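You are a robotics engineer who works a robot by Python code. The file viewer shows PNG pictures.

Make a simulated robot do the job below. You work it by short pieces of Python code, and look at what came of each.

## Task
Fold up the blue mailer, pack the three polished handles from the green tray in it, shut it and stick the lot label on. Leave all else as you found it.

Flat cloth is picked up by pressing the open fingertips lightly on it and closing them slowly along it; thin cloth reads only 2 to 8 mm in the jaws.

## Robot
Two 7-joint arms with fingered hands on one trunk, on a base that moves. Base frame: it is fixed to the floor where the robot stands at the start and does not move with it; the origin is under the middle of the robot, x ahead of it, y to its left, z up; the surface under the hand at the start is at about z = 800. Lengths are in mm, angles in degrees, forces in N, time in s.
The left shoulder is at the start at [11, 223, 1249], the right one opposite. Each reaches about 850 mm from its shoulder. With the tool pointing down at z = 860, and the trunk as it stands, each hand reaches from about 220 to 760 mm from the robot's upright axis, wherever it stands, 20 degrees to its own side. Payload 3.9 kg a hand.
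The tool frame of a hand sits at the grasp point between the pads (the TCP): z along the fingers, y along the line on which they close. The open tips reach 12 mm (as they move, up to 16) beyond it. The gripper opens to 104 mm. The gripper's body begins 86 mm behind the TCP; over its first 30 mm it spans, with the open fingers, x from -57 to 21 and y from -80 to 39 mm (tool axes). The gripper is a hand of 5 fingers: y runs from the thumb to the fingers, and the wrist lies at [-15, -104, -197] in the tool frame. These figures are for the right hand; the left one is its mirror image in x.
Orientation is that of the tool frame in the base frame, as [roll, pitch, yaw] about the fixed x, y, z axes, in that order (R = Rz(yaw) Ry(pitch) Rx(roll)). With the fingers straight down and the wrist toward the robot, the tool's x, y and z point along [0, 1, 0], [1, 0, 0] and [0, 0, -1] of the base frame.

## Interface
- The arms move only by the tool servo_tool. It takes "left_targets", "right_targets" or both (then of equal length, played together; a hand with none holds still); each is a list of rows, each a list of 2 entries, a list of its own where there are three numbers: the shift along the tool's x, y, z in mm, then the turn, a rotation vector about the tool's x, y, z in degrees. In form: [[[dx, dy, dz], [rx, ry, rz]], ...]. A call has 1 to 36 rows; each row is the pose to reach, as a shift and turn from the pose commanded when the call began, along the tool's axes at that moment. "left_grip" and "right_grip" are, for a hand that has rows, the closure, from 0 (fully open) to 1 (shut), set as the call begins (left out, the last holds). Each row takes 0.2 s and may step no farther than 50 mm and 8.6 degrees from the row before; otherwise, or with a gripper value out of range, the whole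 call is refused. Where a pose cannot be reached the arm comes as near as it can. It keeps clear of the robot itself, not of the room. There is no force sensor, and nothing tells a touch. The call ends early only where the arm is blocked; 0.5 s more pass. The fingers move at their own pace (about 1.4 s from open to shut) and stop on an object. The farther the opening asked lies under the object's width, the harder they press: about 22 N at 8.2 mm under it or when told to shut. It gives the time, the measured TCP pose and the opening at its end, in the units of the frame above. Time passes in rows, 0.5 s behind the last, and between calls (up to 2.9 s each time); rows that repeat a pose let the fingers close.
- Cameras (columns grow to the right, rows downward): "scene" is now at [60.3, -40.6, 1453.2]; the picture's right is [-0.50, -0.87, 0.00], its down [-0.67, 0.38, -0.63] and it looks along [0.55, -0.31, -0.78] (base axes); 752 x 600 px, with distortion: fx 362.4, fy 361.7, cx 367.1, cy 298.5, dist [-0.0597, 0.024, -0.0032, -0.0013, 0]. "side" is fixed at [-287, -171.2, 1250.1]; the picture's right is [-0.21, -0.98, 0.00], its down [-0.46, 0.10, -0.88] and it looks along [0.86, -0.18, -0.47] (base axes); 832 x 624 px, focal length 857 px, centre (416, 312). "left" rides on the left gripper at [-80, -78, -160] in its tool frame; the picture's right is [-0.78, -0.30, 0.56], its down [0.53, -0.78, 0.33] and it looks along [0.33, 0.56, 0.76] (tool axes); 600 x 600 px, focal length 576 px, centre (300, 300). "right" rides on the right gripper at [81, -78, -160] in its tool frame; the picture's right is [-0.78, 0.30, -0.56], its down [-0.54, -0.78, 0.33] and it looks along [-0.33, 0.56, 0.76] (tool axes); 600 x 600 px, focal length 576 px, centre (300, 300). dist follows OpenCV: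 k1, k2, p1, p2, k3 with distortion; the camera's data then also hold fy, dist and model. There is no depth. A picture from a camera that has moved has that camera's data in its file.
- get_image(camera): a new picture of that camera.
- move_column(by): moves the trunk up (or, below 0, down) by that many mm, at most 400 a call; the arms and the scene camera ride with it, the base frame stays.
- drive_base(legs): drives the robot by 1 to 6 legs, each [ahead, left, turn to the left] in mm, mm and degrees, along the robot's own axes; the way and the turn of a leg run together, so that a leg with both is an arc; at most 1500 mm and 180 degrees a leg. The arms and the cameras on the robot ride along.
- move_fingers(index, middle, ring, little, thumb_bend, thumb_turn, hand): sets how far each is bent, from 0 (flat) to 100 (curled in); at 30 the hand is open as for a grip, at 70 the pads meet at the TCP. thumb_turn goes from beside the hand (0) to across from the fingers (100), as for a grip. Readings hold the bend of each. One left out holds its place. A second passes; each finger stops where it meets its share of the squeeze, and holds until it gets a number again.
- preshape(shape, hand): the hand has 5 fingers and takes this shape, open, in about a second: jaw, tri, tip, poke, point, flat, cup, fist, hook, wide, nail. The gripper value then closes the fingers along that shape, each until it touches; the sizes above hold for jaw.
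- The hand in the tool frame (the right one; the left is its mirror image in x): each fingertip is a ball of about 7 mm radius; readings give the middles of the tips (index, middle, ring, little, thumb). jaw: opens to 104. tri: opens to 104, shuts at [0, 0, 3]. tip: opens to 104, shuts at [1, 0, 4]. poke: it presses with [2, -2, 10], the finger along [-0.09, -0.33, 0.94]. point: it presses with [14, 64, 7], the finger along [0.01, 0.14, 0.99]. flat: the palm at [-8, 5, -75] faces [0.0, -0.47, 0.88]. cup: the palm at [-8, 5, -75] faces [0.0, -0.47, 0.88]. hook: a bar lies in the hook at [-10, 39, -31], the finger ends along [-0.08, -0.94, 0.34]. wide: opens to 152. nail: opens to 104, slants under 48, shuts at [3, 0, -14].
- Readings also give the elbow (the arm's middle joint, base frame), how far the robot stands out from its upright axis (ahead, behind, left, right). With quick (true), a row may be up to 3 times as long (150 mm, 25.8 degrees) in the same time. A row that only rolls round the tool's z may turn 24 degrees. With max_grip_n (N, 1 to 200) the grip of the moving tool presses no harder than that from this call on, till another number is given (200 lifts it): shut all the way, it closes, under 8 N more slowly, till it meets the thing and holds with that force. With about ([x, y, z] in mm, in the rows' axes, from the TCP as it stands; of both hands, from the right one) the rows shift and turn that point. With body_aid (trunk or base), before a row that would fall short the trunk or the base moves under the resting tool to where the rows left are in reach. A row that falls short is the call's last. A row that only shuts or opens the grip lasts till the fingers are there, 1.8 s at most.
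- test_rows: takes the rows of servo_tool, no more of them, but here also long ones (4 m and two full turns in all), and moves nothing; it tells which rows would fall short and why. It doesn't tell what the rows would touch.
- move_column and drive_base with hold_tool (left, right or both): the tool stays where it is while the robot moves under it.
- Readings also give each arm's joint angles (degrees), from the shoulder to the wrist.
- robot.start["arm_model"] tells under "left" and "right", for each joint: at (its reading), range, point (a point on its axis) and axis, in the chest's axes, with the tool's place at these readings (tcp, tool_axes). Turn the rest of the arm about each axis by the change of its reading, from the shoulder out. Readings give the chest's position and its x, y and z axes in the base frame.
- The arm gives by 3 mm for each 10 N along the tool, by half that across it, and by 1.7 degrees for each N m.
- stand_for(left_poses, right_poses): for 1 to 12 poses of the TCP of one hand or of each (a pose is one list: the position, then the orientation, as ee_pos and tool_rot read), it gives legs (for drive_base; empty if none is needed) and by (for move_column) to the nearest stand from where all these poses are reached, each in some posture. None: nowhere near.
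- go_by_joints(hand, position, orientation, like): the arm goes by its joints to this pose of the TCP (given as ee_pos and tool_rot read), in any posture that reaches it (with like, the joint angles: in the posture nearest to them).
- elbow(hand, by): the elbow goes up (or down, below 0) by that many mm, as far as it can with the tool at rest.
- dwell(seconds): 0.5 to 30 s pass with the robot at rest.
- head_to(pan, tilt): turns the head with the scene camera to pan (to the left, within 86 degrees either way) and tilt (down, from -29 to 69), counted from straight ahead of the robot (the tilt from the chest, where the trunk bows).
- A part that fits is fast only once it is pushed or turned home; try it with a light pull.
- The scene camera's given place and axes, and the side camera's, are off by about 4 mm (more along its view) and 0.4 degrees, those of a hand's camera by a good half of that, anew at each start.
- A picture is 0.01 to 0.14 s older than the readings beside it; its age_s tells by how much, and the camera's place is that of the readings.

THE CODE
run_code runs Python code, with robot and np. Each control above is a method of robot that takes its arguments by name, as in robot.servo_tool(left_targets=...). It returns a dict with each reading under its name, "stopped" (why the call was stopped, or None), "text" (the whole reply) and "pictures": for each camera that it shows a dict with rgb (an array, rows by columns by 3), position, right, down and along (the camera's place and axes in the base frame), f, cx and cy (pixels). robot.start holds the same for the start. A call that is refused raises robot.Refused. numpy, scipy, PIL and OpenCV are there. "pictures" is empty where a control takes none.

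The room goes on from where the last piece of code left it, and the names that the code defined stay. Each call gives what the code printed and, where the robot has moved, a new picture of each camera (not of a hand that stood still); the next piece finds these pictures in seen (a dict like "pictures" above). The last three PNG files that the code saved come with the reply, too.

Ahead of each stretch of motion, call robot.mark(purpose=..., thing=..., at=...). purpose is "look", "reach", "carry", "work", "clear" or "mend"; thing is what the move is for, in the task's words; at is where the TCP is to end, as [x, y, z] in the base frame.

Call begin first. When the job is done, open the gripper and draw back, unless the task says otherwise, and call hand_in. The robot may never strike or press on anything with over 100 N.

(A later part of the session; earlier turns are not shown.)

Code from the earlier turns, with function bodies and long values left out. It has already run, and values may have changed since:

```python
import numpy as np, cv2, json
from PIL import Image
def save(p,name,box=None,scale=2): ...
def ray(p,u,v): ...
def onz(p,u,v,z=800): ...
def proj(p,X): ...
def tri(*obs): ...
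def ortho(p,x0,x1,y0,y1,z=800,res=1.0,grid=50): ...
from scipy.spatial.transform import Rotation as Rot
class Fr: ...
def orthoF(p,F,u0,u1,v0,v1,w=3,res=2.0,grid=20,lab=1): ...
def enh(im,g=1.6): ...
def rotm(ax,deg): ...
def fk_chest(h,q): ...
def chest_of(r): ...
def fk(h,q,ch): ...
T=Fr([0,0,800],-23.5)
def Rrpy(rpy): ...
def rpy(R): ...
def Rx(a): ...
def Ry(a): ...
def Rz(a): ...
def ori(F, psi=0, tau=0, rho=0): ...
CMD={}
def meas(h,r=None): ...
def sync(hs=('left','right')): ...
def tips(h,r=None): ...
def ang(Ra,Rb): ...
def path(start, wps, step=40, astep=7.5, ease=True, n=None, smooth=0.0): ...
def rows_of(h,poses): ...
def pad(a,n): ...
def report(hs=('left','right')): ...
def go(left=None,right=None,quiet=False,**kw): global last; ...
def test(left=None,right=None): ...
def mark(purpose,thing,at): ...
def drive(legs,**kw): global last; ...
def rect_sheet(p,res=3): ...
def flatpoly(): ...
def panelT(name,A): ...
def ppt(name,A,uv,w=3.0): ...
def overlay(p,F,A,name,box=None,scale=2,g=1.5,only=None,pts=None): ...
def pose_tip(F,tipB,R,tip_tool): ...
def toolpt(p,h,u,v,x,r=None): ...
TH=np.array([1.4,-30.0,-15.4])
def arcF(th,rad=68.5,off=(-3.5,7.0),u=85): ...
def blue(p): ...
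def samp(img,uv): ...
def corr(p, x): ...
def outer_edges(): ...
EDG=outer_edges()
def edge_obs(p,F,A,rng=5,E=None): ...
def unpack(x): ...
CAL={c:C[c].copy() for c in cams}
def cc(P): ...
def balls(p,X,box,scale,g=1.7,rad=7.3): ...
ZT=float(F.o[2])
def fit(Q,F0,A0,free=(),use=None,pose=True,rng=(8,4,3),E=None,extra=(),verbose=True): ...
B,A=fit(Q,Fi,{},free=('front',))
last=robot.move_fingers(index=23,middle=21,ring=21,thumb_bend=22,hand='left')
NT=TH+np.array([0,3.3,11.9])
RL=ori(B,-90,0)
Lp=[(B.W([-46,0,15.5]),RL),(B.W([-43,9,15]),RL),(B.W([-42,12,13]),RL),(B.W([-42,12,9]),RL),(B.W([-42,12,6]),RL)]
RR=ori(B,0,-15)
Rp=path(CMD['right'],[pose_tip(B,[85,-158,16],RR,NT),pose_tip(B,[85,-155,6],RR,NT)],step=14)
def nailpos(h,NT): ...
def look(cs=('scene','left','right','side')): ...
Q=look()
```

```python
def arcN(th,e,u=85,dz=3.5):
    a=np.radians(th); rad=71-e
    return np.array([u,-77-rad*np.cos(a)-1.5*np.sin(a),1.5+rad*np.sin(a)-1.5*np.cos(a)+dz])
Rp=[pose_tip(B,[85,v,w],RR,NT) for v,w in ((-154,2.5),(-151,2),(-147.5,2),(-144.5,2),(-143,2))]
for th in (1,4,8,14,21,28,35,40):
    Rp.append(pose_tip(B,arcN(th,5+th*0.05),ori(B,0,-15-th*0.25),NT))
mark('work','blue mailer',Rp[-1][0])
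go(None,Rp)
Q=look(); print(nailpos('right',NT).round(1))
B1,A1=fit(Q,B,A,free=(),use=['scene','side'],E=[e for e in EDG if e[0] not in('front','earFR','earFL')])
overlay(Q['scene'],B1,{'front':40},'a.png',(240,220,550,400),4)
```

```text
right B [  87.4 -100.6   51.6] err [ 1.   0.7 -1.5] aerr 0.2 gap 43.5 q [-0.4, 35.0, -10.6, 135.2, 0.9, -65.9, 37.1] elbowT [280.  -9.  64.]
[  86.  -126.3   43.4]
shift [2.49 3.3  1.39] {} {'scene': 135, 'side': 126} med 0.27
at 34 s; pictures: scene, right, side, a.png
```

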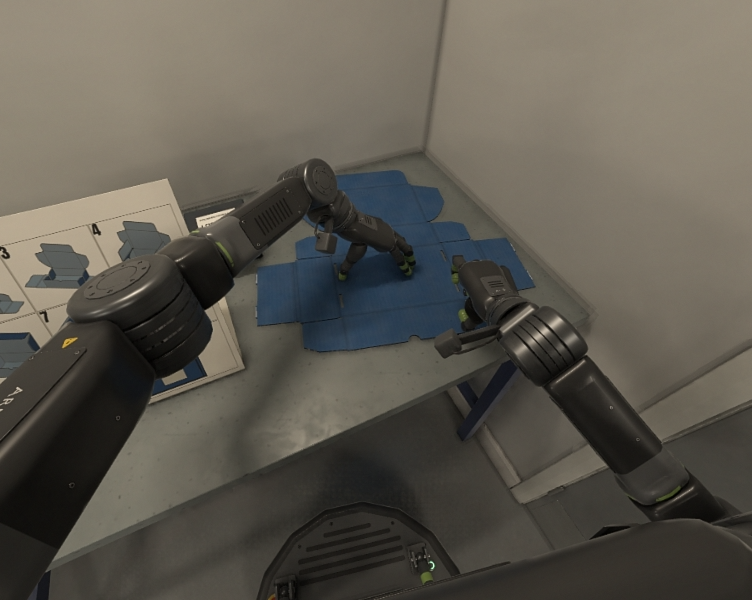

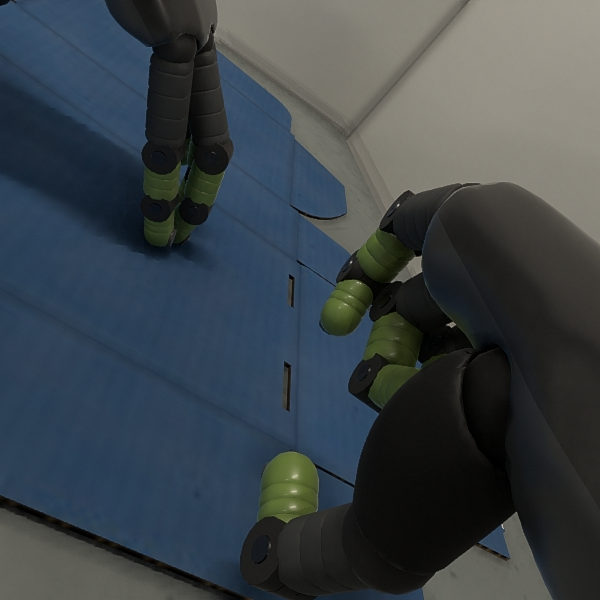

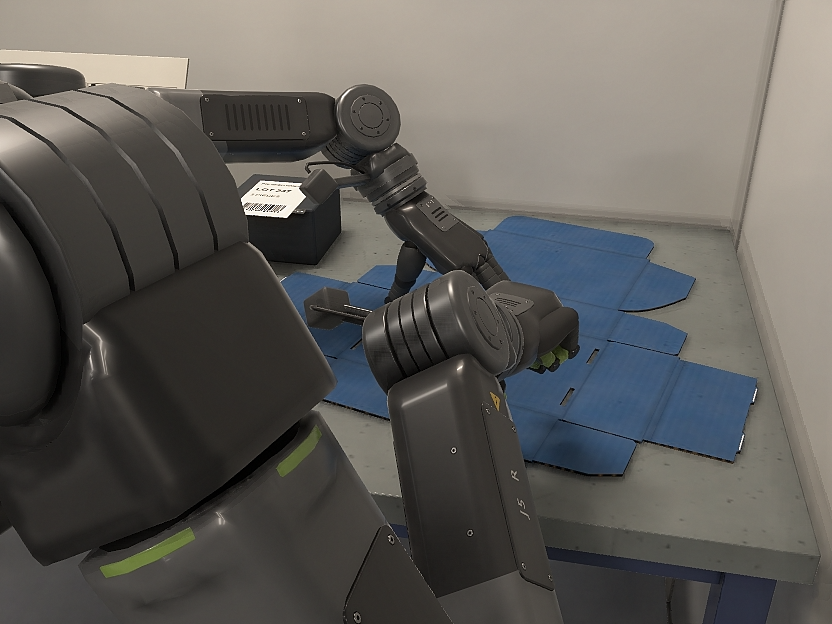

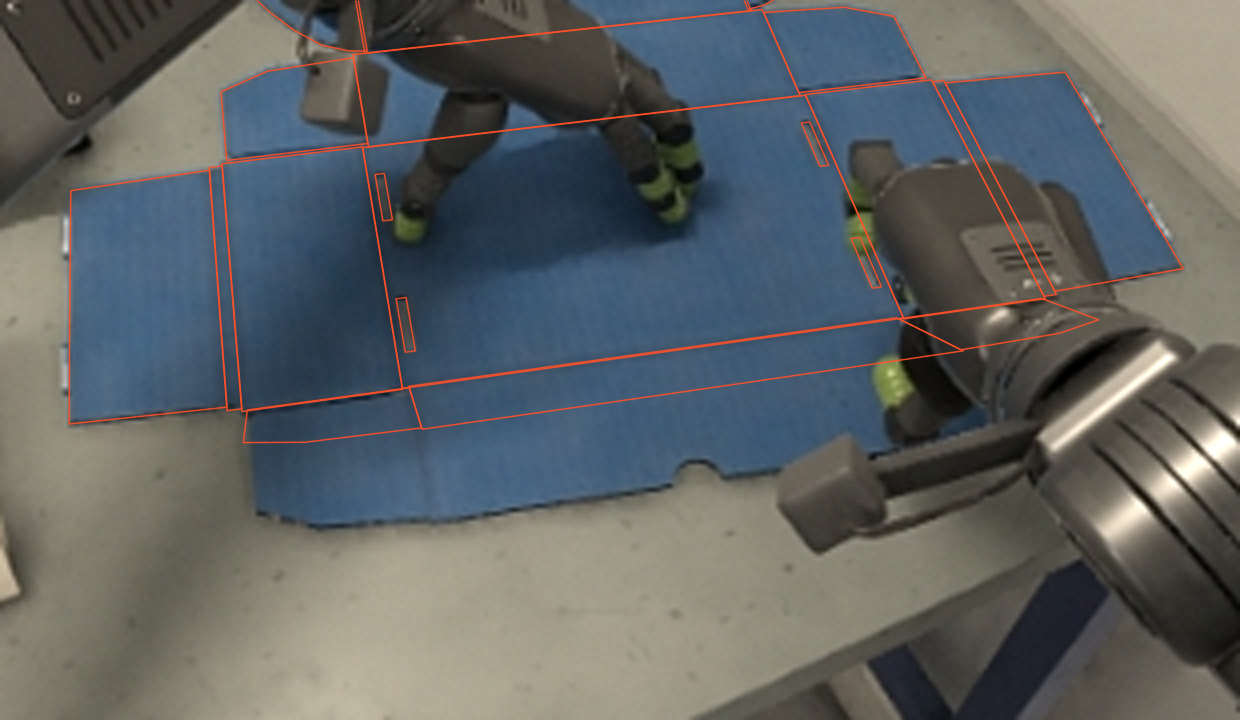

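```python
B,A=fit(Q,B1,{'front':1},free=('front',),use=['scene','side'])
report(['left']); print('B in T',T.L(B.o).round(1),B.hd)
B2=Fr(T.W([135,440,ZT-800]),-30)
def carry(pose,F1,F2,dz=0): 
    M=F2.R@F1.R.T; return (F2.W(F1.L(pose[0]))+[0,0,dz],M@pose[1])
for t_ in np.linspace(0,1,6):
    Ft=Fr(B.o+(B2.o-B.o)*t_,B.hd+(B2.hd-B.hd)*t_); print(T.L(Ft.W([[-270,-72,0],[-270,72,0],[270,72,0]])).round()[:,:2].tolist())
Lp=path(CMD['left'],[carry(CMD['left'],B,B2,1.5)],step=14)
RR=ori(B2,35,-28)
Rp=path(CMD['right'],[pose_tip(B2,[85,-178,32],RR,TH)],n=len(Lp))
t=test(Lp,Rp)
```

```text
shift [ 0.04 -0.03  0.02] {'front': 0.5} {'scene': 167, 'side': 146} med 0.25
left B [-41.6  10.4  12. ] err [2.7 0.6 6. ] aerr 0.5 gap 113.2 q [78.4, -10.3, -79.8, 29.5, 104.2, -62.9, -64.0] elbowT [-183.  424.  251.]
B in T [181.2 550.2  -1.6] -39.03622458674083
[[-98.0, 553.0], [-60.0, 692.0], [461.0, 547.0]]
[[-107.0, 522.0], [-73.0, 662.0], [451.0, 534.0]]
[[-116.0, 491.0], [-87.0, 632.0], [442.0, 521.0]]
[[-125.0, 461.0], [-100.0, 602.0], [432.0, 508.0]]
[[-133.0, 430.0], [-113.0, 572.0], [422.0, 494.0]]
[[-141.0, 399.0], [-125.0, 542.0], [411.0, 481.0]]
every row is in reach
left fingertips at the last pose, as now bent (base frame): [[339.0, -320.0, 806.0], [347.0, -333.0, 805.0], [367.0, -343.0, 810.0], [387.0, -338.0, 824.0], [413.0, -216.0, 803.0]]
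right fingertips at the last pose, as now bent (base frame): [[206.0, -279.0, 855.0], [163.0, -294.0, 869.0], [157.0, -310.0, 875.0], [154.0, -321.0, 880.0], [154.0, -285.0, 828.0]]
at 34 s; pictures: scene, side
```

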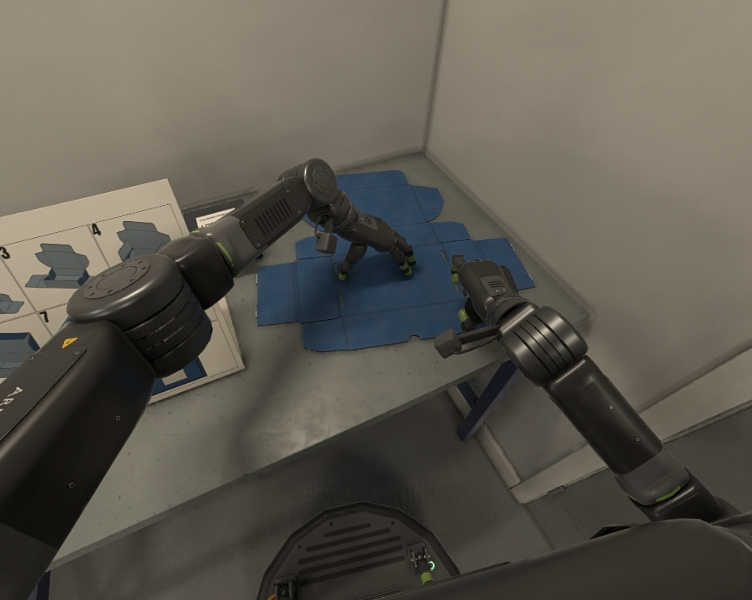

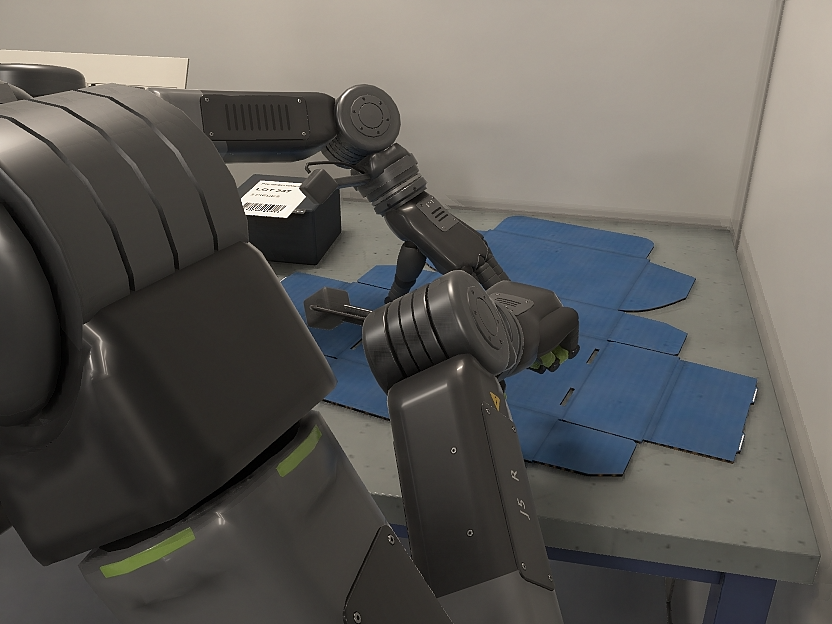

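```python
def ik_step(h,q,ch,p,R,iters=6):
    q=np.array(q,float)
    for _ in range(iters):
        p0,R0,_=fk(h,q,ch); e=np.r_[p-p0,200*Rot.from_matrix(R@R0.T).as_rotvec()]
        if np.linalg.norm(e)<0.3: break
        J=np.zeros((6,7))
        for i in range(7):
            d=q.copy(); d[i]+=0.05; p1,R1,_=fk(h,d,ch); J[:,i]=np.r_[p1-p0,200*Rot.from_matrix(R1@R0.T).as_rotvec()]/0.05
        q=q+J.T@np.linalg.solve(J@J.T+0.02*np.eye(6),e)
    return q
def check(h,poses,show=True):
    ch=chest_of(last); q=last[h+'_joint angles']; out=[]
    for p,R in poses:
        q=ik_step(h,q,ch,p,R); _,_,pts=fk(h,q,ch); S,El,Wr=pts[1],pts[3],pts[5]
        ax=(Wr-S)/np.linalg.norm(Wr-S); c=S+ax*((El-S)@ax); rad=np.linalg.norm(El-c)
        out.append(np.r_[T.L(El),T.L(c)[0]+rad*np.sqrt(1-(ax@T.u)**2),T.L(Wr),np.linalg.norm(Wr-S),q])
    out=np.array(out)
    if show:
        print(h,'elbowT end',out[-1,:3].round(),'max U %.0f worst U %.0f'%(out[:,0].max(),out[:,3].max()),'min z %.0f'%out[:,2].min(),'wrist maxU %.0f'%out[:,4].max(),'reach %.0f..%.0f'%(out[:,7].min(),out[:,7].max()))
        print('   q end',out[-1,8:].round(),'min',out[:,8:].min(0).round(),'max',out[:,8:].max(0).round())
    return out
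o=check('right',Rp); _=check('left',Lp)
if o[:,0].max()<385:
    mark('carry','blue mailer',Lp[-1][0])
    go(Lp,Rp)
    Q=look(); B,A=fit(Q,B2,{},free=(),use=['scene'],rng=(15,8,4,3))
    print(T.L(B.o).round(1),B.hd)
    overlay(Q['scene'],B,{},'a.png',(220,200,580,440),3.6)
```

```text
right elbowT end [ 394. -113.  305.] max U 394 worst U 430 min z 71 wrist maxU 286 reach 258..274
   q end [-76.  74.  35. 136.  29.   2.  23.] min [-76.  37.  -9. 136.   4. -63.  23.] max [ -3.  74.  35. 139.  29.   2.  37.]
left elbowT end [-308.  456.  246.] max U -193 worst U -10 min z 239 wrist maxU 43 reach 489..614
   q end [ 78.  13. -93.  86.  83. -47. -13.] min [ 77.  -8. -93.  34.  83. -61. -61.] max [ 78.  13. -81.  86. 103. -47. -13.]
at 34 s; pictures: none, as the robot has not moved
```

```python
dT=T.u*37+T.v*55
B2a=Fr(B2.o+dT,-30)
Lp=path(CMD['left'],[carry(CMD['left'],B,B2a,1.0)],step=10,astep=2)
RR=ori(B2a,15,-28)
Rp=path(CMD['right'],[pose_tip(B2a,[85,-175,32],RR,TH)],n=len(Lp))
o=check('right',Rp); t=test(Lp,Rp)
if o[:,3].max()<425 and 'short' not in t['text']:
    mark('carry','blue mailer',Lp[-1][0])
    go(Lp,Rp)
    Q=look(); Bx,A=fit(Q,B2a,{},free=(),use=['scene'],rng=(15,8,4,3))
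    print(T.L(Bx.o).round(1),Bx.hd)
    overlay(Q['scene'],Bx,{},'a.png',(220,160,580,440),3.2)
```

```text
right elbowT end [ 358. -123.  204.] max U 358 worst U 430 min z 71 wrist maxU 275 reach 270..281
   q end [-38.  60.  12. 135.  23. -21.  31.] min [-38.  37.  -9. 135.   3. -63.  31.] max [ -3.  60.  12. 137.  23. -21.  37.]
every row is in reach
left fingertips at the last pose, as now bent (base frame): [[374.0, -376.0, 805.0], [383.0, -389.0, 804.0], [403.0, -399.0, 809.0], [422.0, -393.0, 823.0], [449.0, -271.0, 803.0]]
right fingertips at the last pose, as now bent (base frame): [[243.0, -355.0, 855.0], [197.0, -354.0, 869.0], [186.0, -367.0, 876.0], [180.0, -377.0, 880.0], [192.0, -342.0, 828.0]]
at 34 s; pictures: scene, side
```

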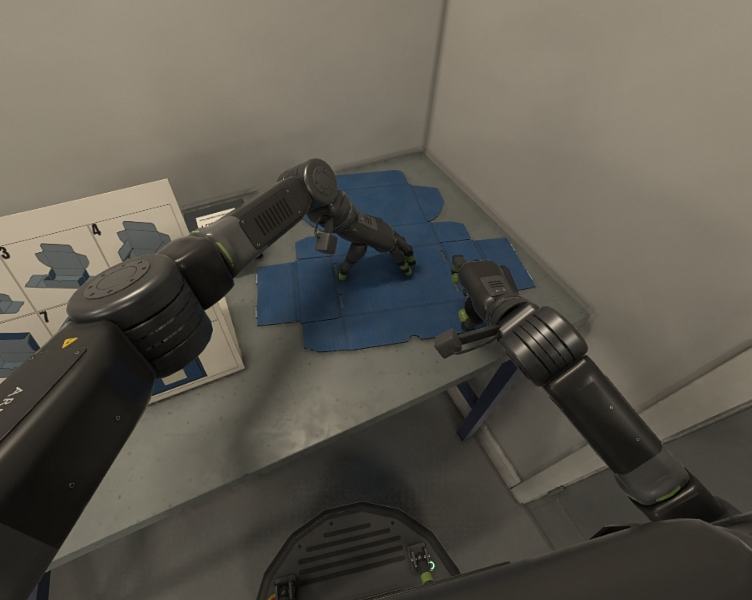

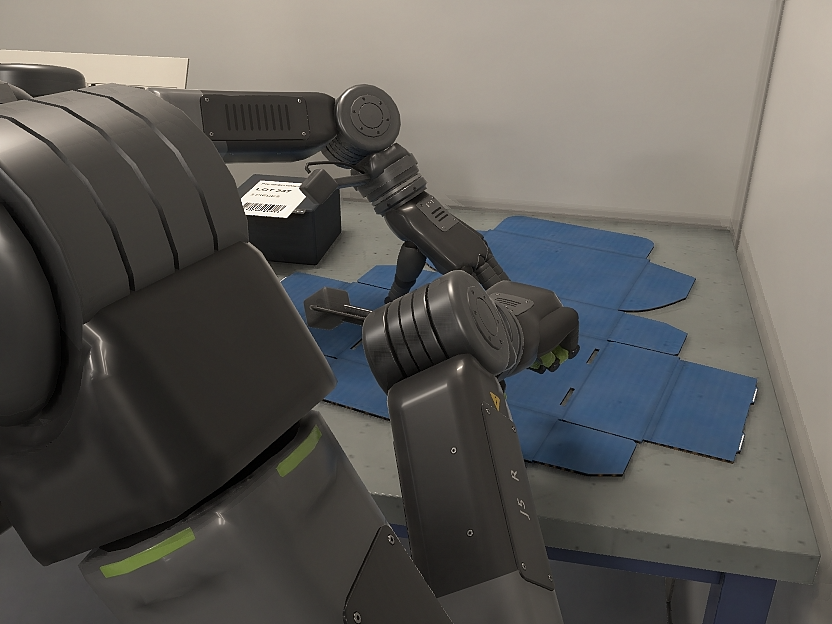

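```python
mark('carry','blue mailer',Lp[-1][0])
go(Lp,None)
Q=look(); Bx,A=fit(Q,B2a,{},free=(),use=['scene'],rng=(15,8,4,3))
print(T.L(Bx.o).round(1),Bx.hd,last['left_fingertips'])
_=overlay(Q['scene'],Bx,{},'a.png',(220,160,580,440),3.2)
```

```text
left B [-36.5 -51.   12.5] err [3.  2.  5.5] aerr 0.7 gap 111.7 q [78.4, 3.9, -88.9, 65.6, 92.9, -49.5, -29.5] elbowT [-257.  448.  246.]
shift [ 1.58 26.88 -3.45] {} {'scene': 158} med 0.21
[176.6 521.5  -1.6] -33.44526242870127 [[-7.1, 66.0, -0.5], [9.5, 73.3, 2.6], [29.2, 71.9, -5.2], [42.7, 56.7, -19.8], [5.7, -59.2, 1.1]]
at 36 s; pictures: scene, left, side, a.png
```

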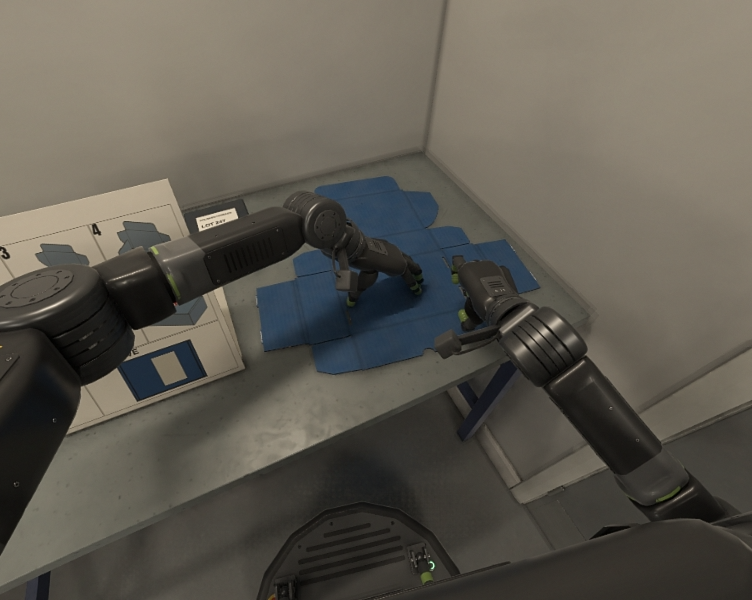

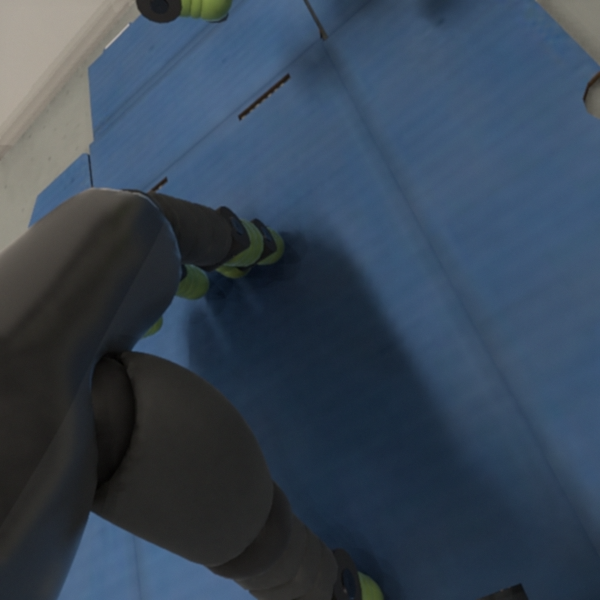

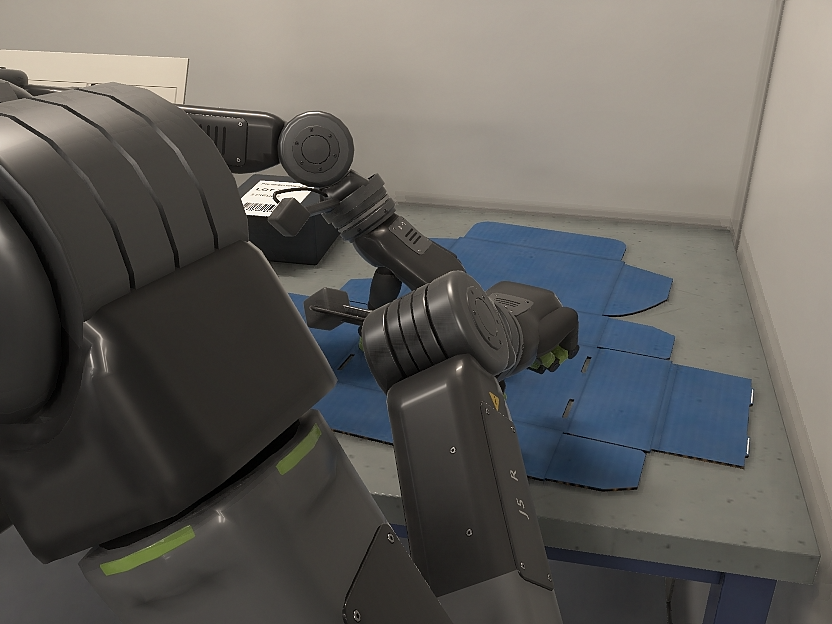

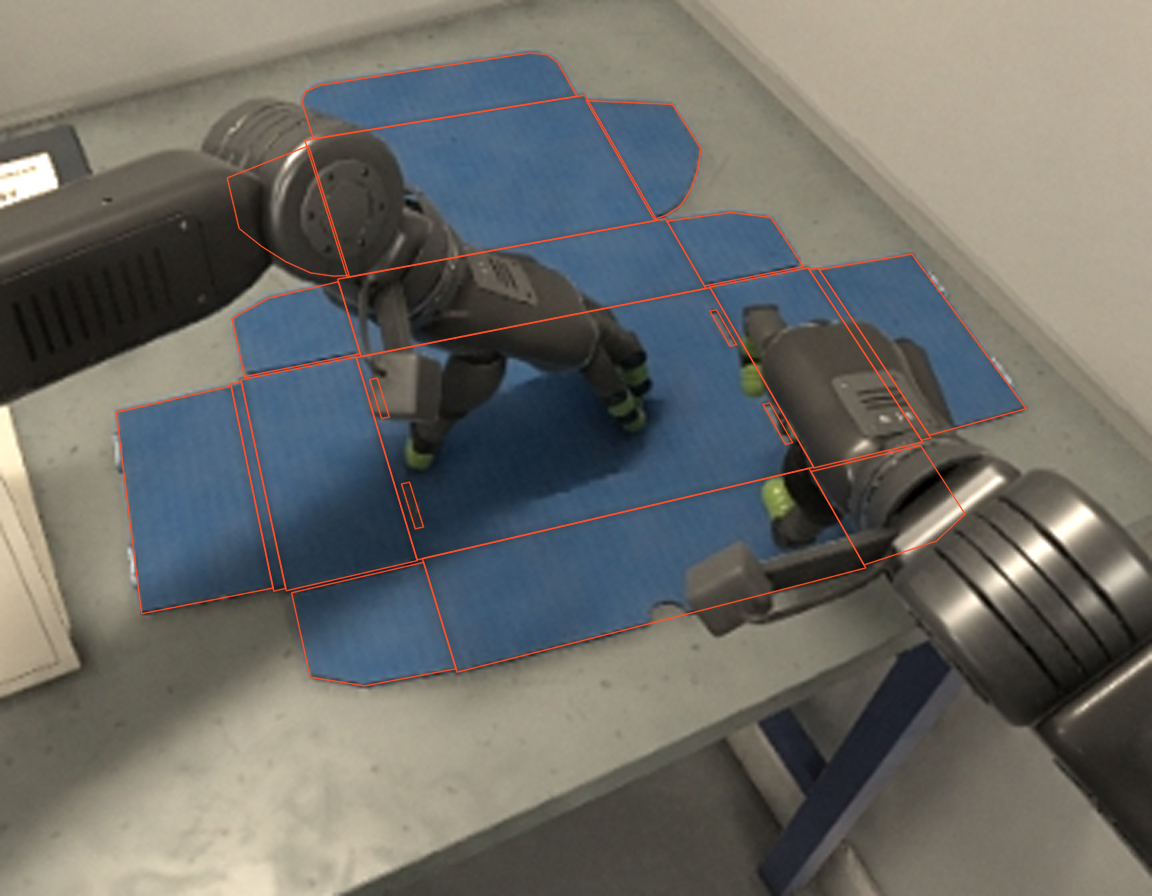

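```python
B=Bx
last=robot.move_fingers(index=21,middle=8,ring=8,hand='left'); print(last['left_fingertips']); report(['left'])
p_before=np.array(last['robot x, y, heading']); CM0={h:CMD[h] for h in CMD}
mark('carry','blue mailer',meas('left')[0]-dT)
last=robot.drive_base(legs=[[-62,23,0]]); print(last['stopped'],last['robot x, y, heading'],T.L(last['robot x, y, heading'][:2]+[800]))
p_after=np.array(last['robot x, y, heading'])
def ride(pose,a,b):
    M=Rz(b[2]-a[2]+1e-9); return (M@(pose[0]-[a[0],a[1],0])+[b[0],b[1],0],M@pose[1])
for h in CMD: CMD[h]=ride(CM0[h],p_before,p_after)
report()
Q=look(); Bx,A=fit(Q,Fr(B.o+np.r_[(p_after-p_before)[:2],0]*0.9,B.hd),{},free=(),use=['scene'],rng=(20,15,8,4,3))
print(T.L(Bx.o).round(1),Bx.hd,last['left_fingertips'],Bx.L(tips('left')).round(1))
_=overlay(Q['scene'],Bx,{},'a.png',(220,160,580,440),3.2)
```

```text
[[-8.5, 70.4, -3.4], [9.6, 93.3, -9.2], [31.5, 88.7, -14.8], [42.7, 56.7, -19.8], [7.9, -59.3, -0.1]]
left B [-42.1 -18.8  10.3] err [2.6 1.  3.3] aerr 0.6 gap 116.8 q [78.6, 3.6, -89.3, 65.4, 92.7, -49.9, -28.9] elbowT [-257.  449.  249.]
None [68.4, 142.3, -37.3] [-157.7720849     5.98491658    0.        ]
left B [-71.7 -81.1   9.3] err [ 0.9 -7.3  2.3] aerr 0.5 gap 119.2 q [78.5, 3.7, -89.5, 65.7, 92.3, -49.7, -28.0] elbowT [-294.  394.  247.]
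right B [  42.6 -144.2   52. ] err [ 0.1 -5.6 -1.1] aerr 0.3 gap 43.5 q [-0.4, 35.1, -10.5, 135.1, 1.0, -65.8, 37.0] elbowT [245. -62.  62.]
shift [ 4.8  17.86  1.55] {} {'scene': 153} med 0.23
[152.8 493.9  -1.6] -31.89465523614713 [[-7.5, 69.6, -2.6], [9.6, 93.3, -9.2], [31.5, 88.7, -14.8], [42.7, 56.7, -19.8], [4.8, -64.3, -0.1]] [[  15.4  -55.    11.3]
 [  38.9  -37.6   17.7]
 [  34.1  -15.8   23.3]
 [   2.    -4.9   28.6]
 [-118.7  -44.3    9.9]]
at 38 s; pictures: scene, right, left, side, a.png
```

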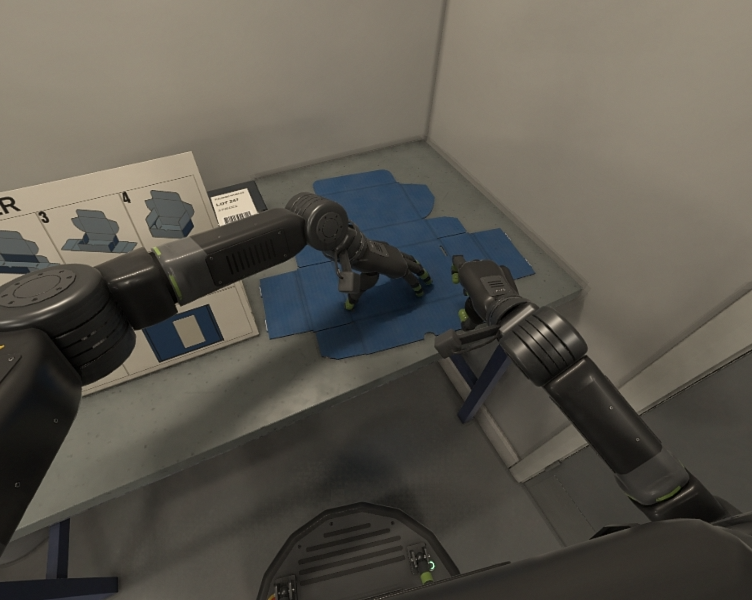

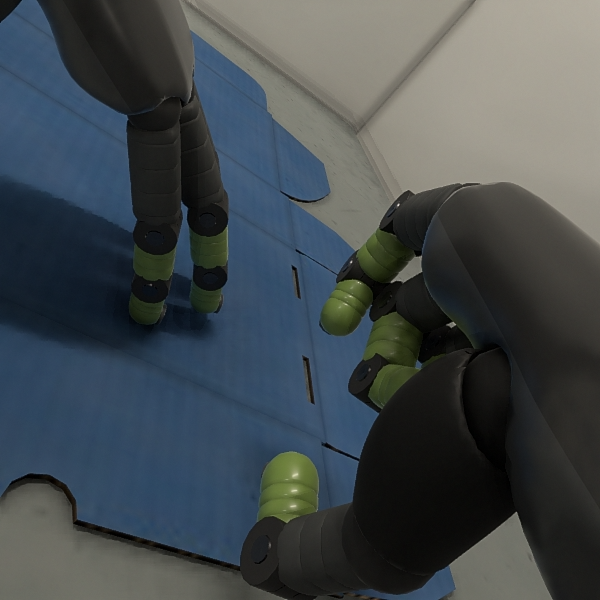

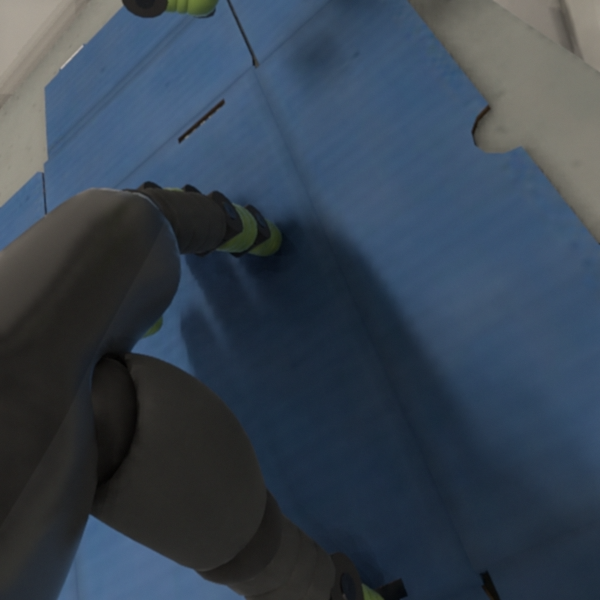

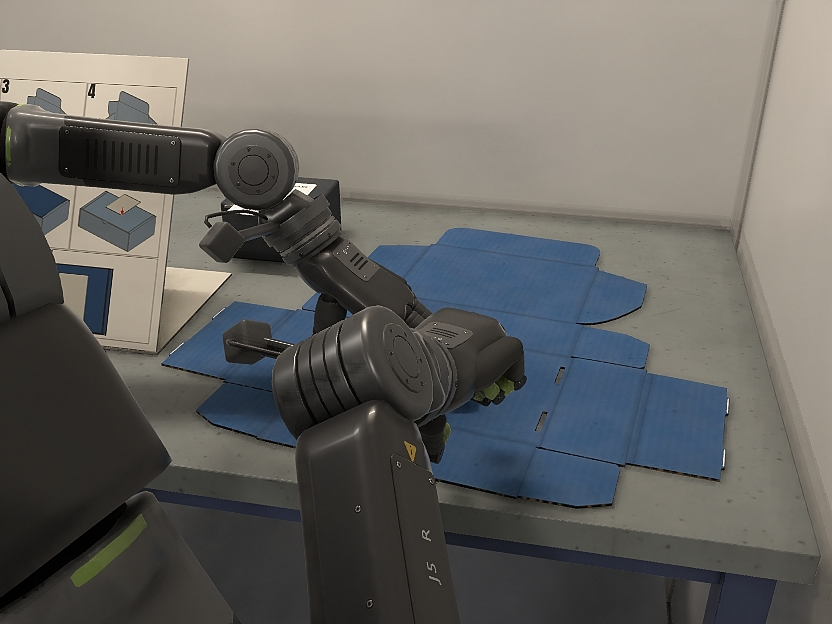

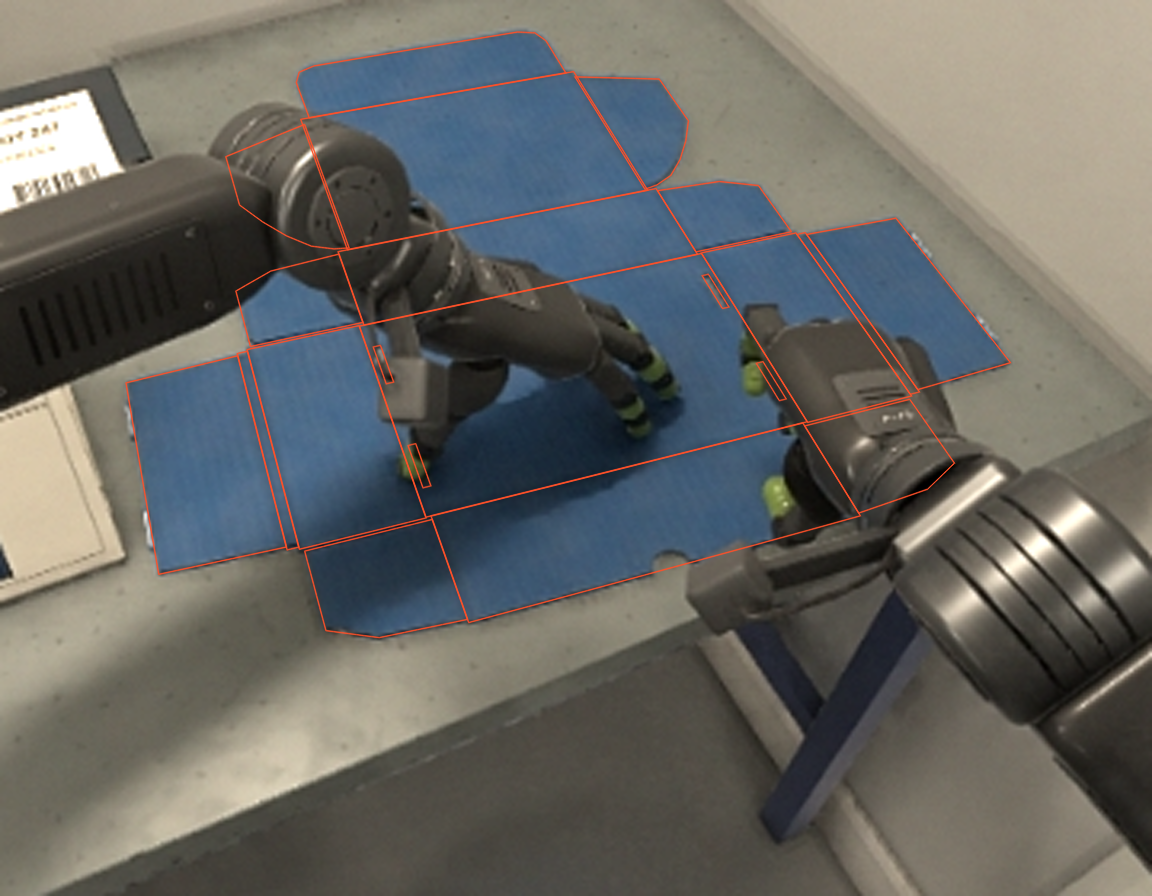

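```python
B=Bx
def rebase(h,err=(0,0,0)):
    p,R=meas(h); CMD[h]=(p-B.R@np.array(err,float),R)
rebase('right',(0.5,0.5,-1.3)); rebase('left',(1,0,2.5))
Tz=Fr([0,0,ZT],-23.5)
a=enh(orthoF(Q['scene'],Tz,-260,520,260,560,0,1.7,grid=20),1.5); b=enh(orthoF(Q['side'],Tz,-260,520,260,560,0,1.7,grid=20),1.3)
Image.fromarray(np.vstack([a,b])).save('a.png')
print(last['chest position'],T.L(fk('right',last['right_joint angles'],chest_of(last))[2][1]),T.L(fk('left',last['left_joint angles'],chest_of(last))[2][1]))
```

```text
[59.6, 148.9, 1136.5] [ 63.57441892 -19.63093552 334.41111953] [-369.67881395   86.63447724  334.33680741]
at 38 s; pictures: a.png
```

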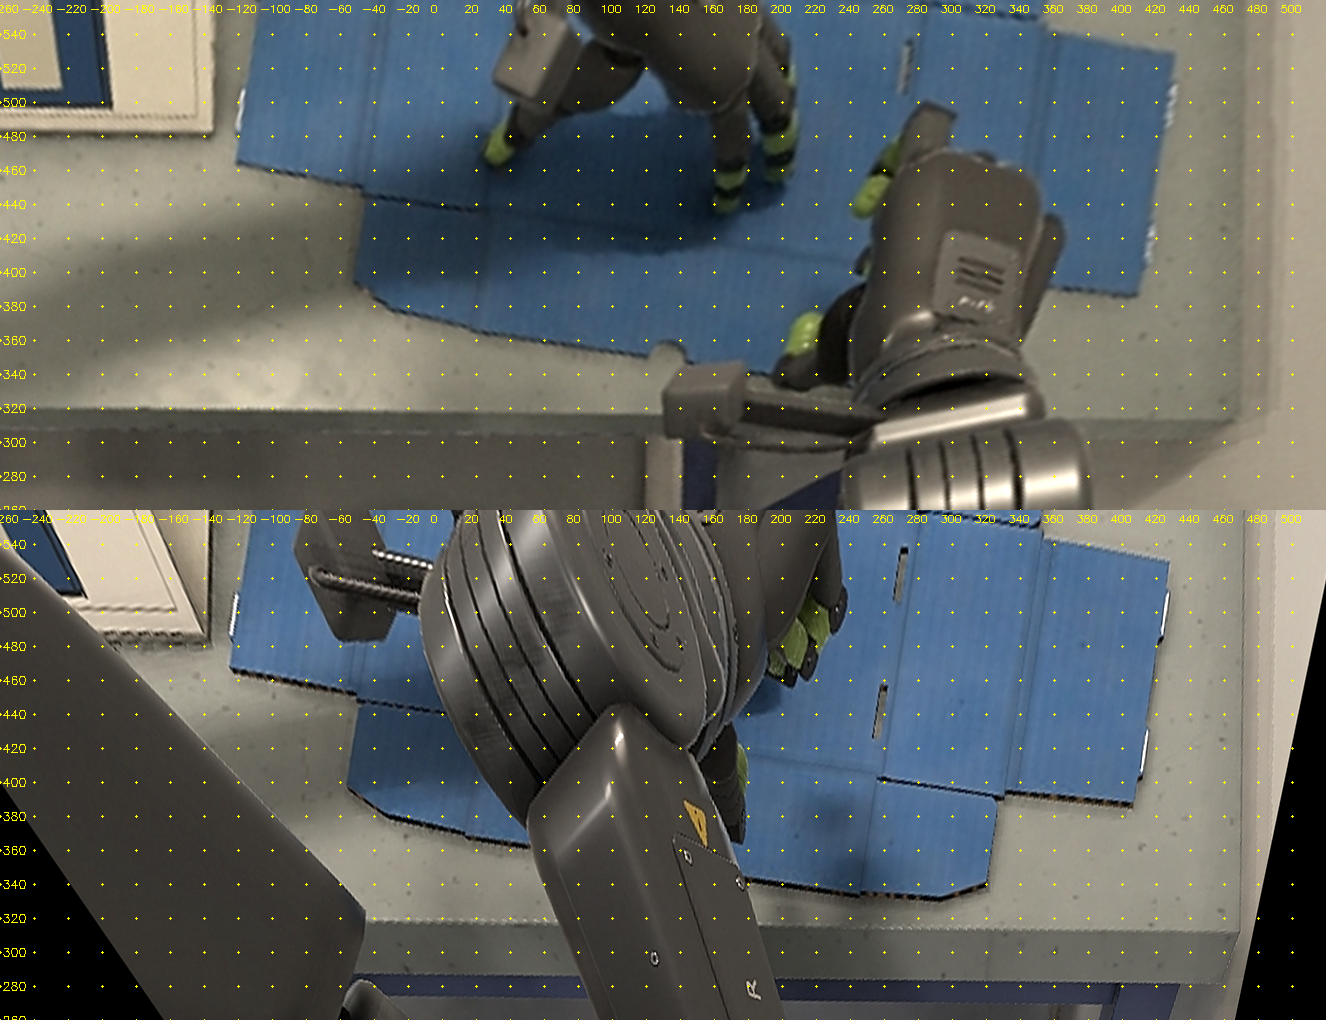

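```python
IX=np.array([2.3,29.2,-14.3]); NI=IX+np.array([0,-1.85,10.5])
LI=np.array([-7.0,70.0,-2.8])
RL=ori(B,-10,5); RR=ori(B,0,8)
p0=CMD['left']
Lp=path(p0,[(p0[0]+[0,0,28],p0[1]),pose_tip(B,[-144,156,34],RL,LI)],smooth=1.0)
Rp=path(CMD['right'],[pose_tip(B,[144,156,16],RR,NI)],n=len(Lp))
check('left',Lp); check('right',Rp); t=test(Lp,Rp)
def hand_pts(h,pose,tipsT=None):
    # rough spheres of a hand: (centre, radius)
    m=1 if h=='right' else -1; p,R=pose
    S=[((-15,-104,-197),58),((-15,-72,-152),40),((-5,-40,-118),30),((-30,-40,-118),28),((2,-8,-100),20),((-18,-8,-100),22),((-38,-8,-100),20),((4,24,-85),16),((-17,24,-85),17),((-40,22,-87),16),((81,-78,-160),24),((55,-80,-163),12),((30,-80,-163),12),((3,-45,-80),17),((1,-50,-45),12),((5,48,-45),11),((-12,45,-42),11),((-30,42,-45),11),((-45,40,-52),10)]
    out=[(p+R@(np.array(c,float)*[m,1,1]),r) for c,r in S]
    for i,tt in enumerate(tipsT if tipsT is not None else last[h+'_fingertips']): out.append((p+R@np.array(tt,float),8.3 if i==4 else 7))
    return out
def hands_gap(Lp,Rp):
    n=max(len(Lp),len(Rp)); g=[]
    for a,b in zip(pad(list(Lp),n),pad(list(Rp),n)):
        A_=hand_pts('left',a);B_=hand_pts('right',b)
        g.append(min((np.linalg.norm(c-d)-r-s_,i,j) for i,(c,r) in enumerate(A_) for j,(d,s_) in enumerate(B_)))
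    k=int(np.argmin([x[0] for x in g])); return round(g[k][0]),'row',k,g[k][1:]
print(hands_gap(Lp,Rp))
if 'short' not in t['text']:
    mark('reach','blue mailer',Rp[-1][0])
    go(Lp,Rp)
    last=robot.move_fingers(middle=92,ring=92,little=92,hand='left'); print(last['left_fingertips'])
    Q=look()
    print(B.L(tips('left'))[[0,4]].round(1),nailpos('right',NI).round(1))
    for c in Q: fit(Q,B,{},use=[c])
```

```text
left elbowT end [-310.  407.  297.] max U -298 worst U -61 min z 254 wrist maxU -9 reach 532..560
   q end [ 88.   7. -98.  62.  60. -61.  61.] min [ 80.   4. -98.  62.  60. -61. -27.] max [ 88.  10. -89.  73.  93. -47.  61.]
right elbowT end [233. 232. 210.] max U 275 worst U 385 min z 66 wrist maxU 320 reach 289..609
   q end [ 67.  20. -27.  38.  37. -67.  -7.] min [  2.  20. -27.  38.   4. -73.  -7.] max [ 67.  37. -11. 133.  37. -67.  36.]
every row is in reach
left fingertips at the last pose, as now bent (base frame): [[600.0, -300.0, 834.0], [630.0, -303.0, 837.0], [641.0, -284.0, 845.0], [625.0, -254.0, 851.0], [509.0, -201.0, 844.0]]
right fingertips at the last pose, as now bent (base frame): [[452.0, -543.0, 823.0], [422.0, -537.0, 860.0], [412.0, -550.0, 869.0], [406.0, -559.0, 875.0], [402.0, -513.0, 832.0]]
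(53, 'row', 1, (20, 19))
left B [-161.9   88.5   38.4] err [1.1 0.2 1.1] aerr 0.2 gap 115.9 q [88.4, 7.2, -97.2, 63.7, 60.2, -62.3, 61.7] elbowT [-309.  409.  299.]
right B [144.8 126.8  13.8] err [-1.5 -1.6 -2.3] aerr 0.3 gap 43.5 q [65.7, 20.8, -25.8, 41.0, 35.7, -68.6, -5.9] elbowT [235. 226. 199.]
[[-6.9, 71.1, -3.1], [12.0, 50.7, 9.3], [32.7, 47.3, 4.1], [45.4, 19.4, -10.1], [5.8, -58.4, 0.7]]
[[-142.6  157.3   35.1]
 [-177.8   32.2   42.8]] [142.6 154.6  14.1]
shift [-0.17 -0.18 -0.01] {} {'scene': 191} med 0.26
shift [-0.76 -2.23  0.01] {} {'left': 39} med 0.37
shift [-2.07  0.43 -0.12] {} {'right': 21} med 0.61
shift [-0.46 -0.29 -0.09] {} {'side': 98} med 0.18
at 44 s; pictures: scene, right, left, side
```

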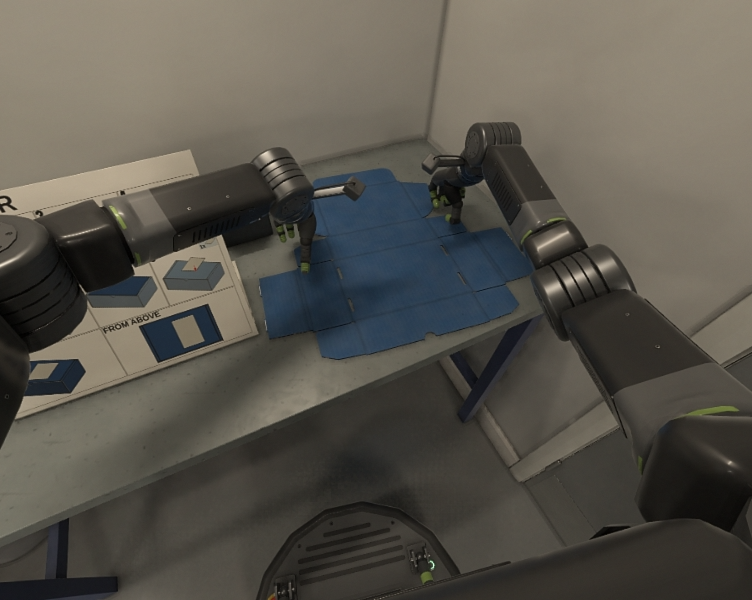

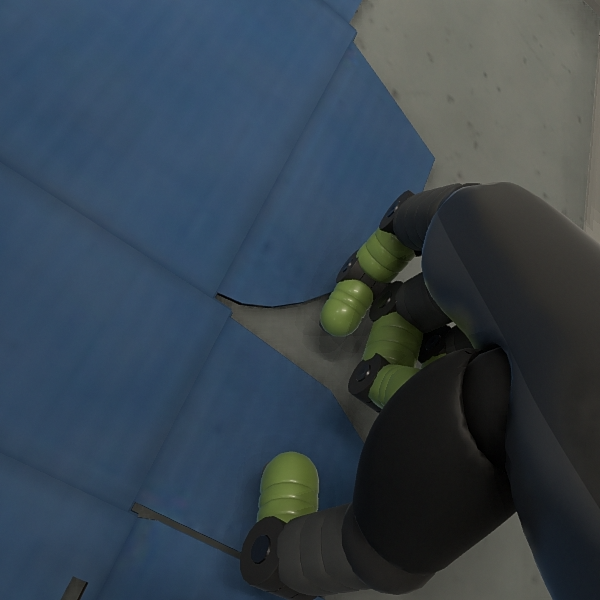

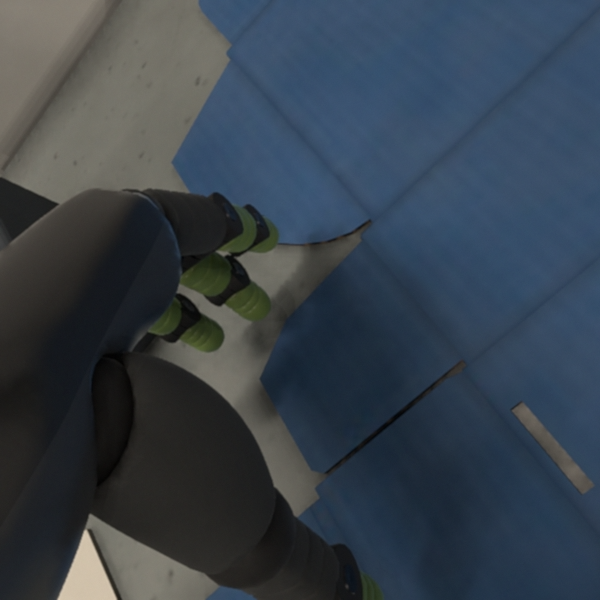

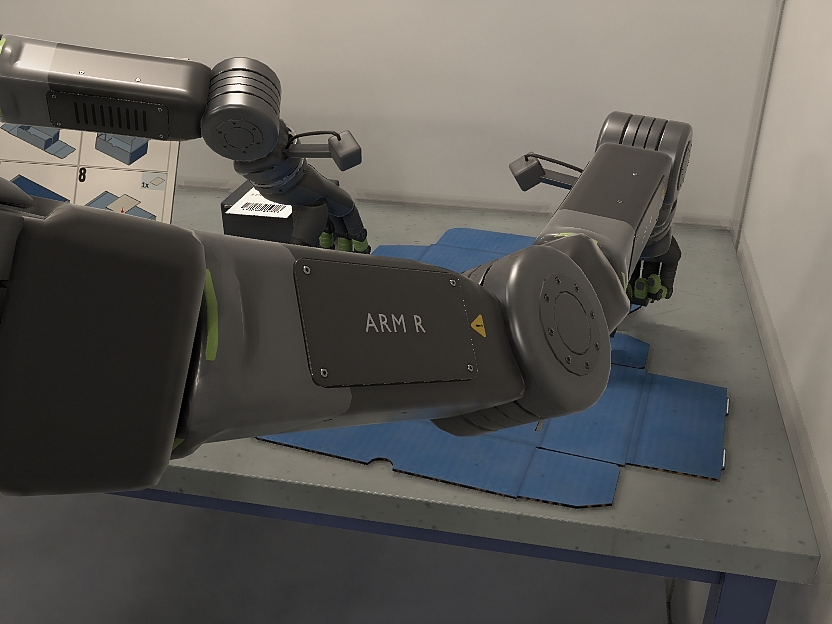

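```python
r_=robot.get_image(camera='left'); print(r_['text'])
```

```text
taken
at 44 s; pictures: none, as the robot has not moved
```

```python
LI=np.array([-6.9,71.1,-3.1])
Lp=[pose_tip(B,[-144.5,155,w],RL,LI) for w in (32,27,24)]
Rp=[pose_tip(B,[144,157,w],RR,NI) for w in (14,11,9)]
go(Lp,Rp); print(last['left_fingertips'],last['left_bend']); print(B.L(tips('left')).round(1),nailpos('right',NI).round(1))
```

```text
left B [-162.2   87.2   28.6] err [1.4 1.  1.5] aerr 0.2 gap 115.8 q [87.3, 7.2, -97.6, 63.6, 59.1, -61.6, 62.3] elbowT [-311.  409.  292.]
right B [146.9 129.8   7.8] err [ 0.6  0.4 -1.3] aerr 0.5 gap 43.5 q [65.9, 20.3, -25.7, 39.2, 35.7, -67.3, -6.7] elbowT [232. 230. 202.]
[[-6.9, 71.1, -3.1], [11.2, 2.7, -0.8], [26.0, 2.6, -3.8], [34.4, -9.5, -21.4], [5.7, -59.1, 1.4]] [21.0, 72.0, 73.0, 78.0, 35.0, 100.0]
[[-143.   156.    25.4]
 [-172.8   91.9   29.1]
 [-187.3   94.7   32. ]
 [-197.5   85.8   50.6]
 [-178.2   30.1   32.4]] [144.6 157.4   7.9]
at 45 s; pictures: scene, right, left, side
```

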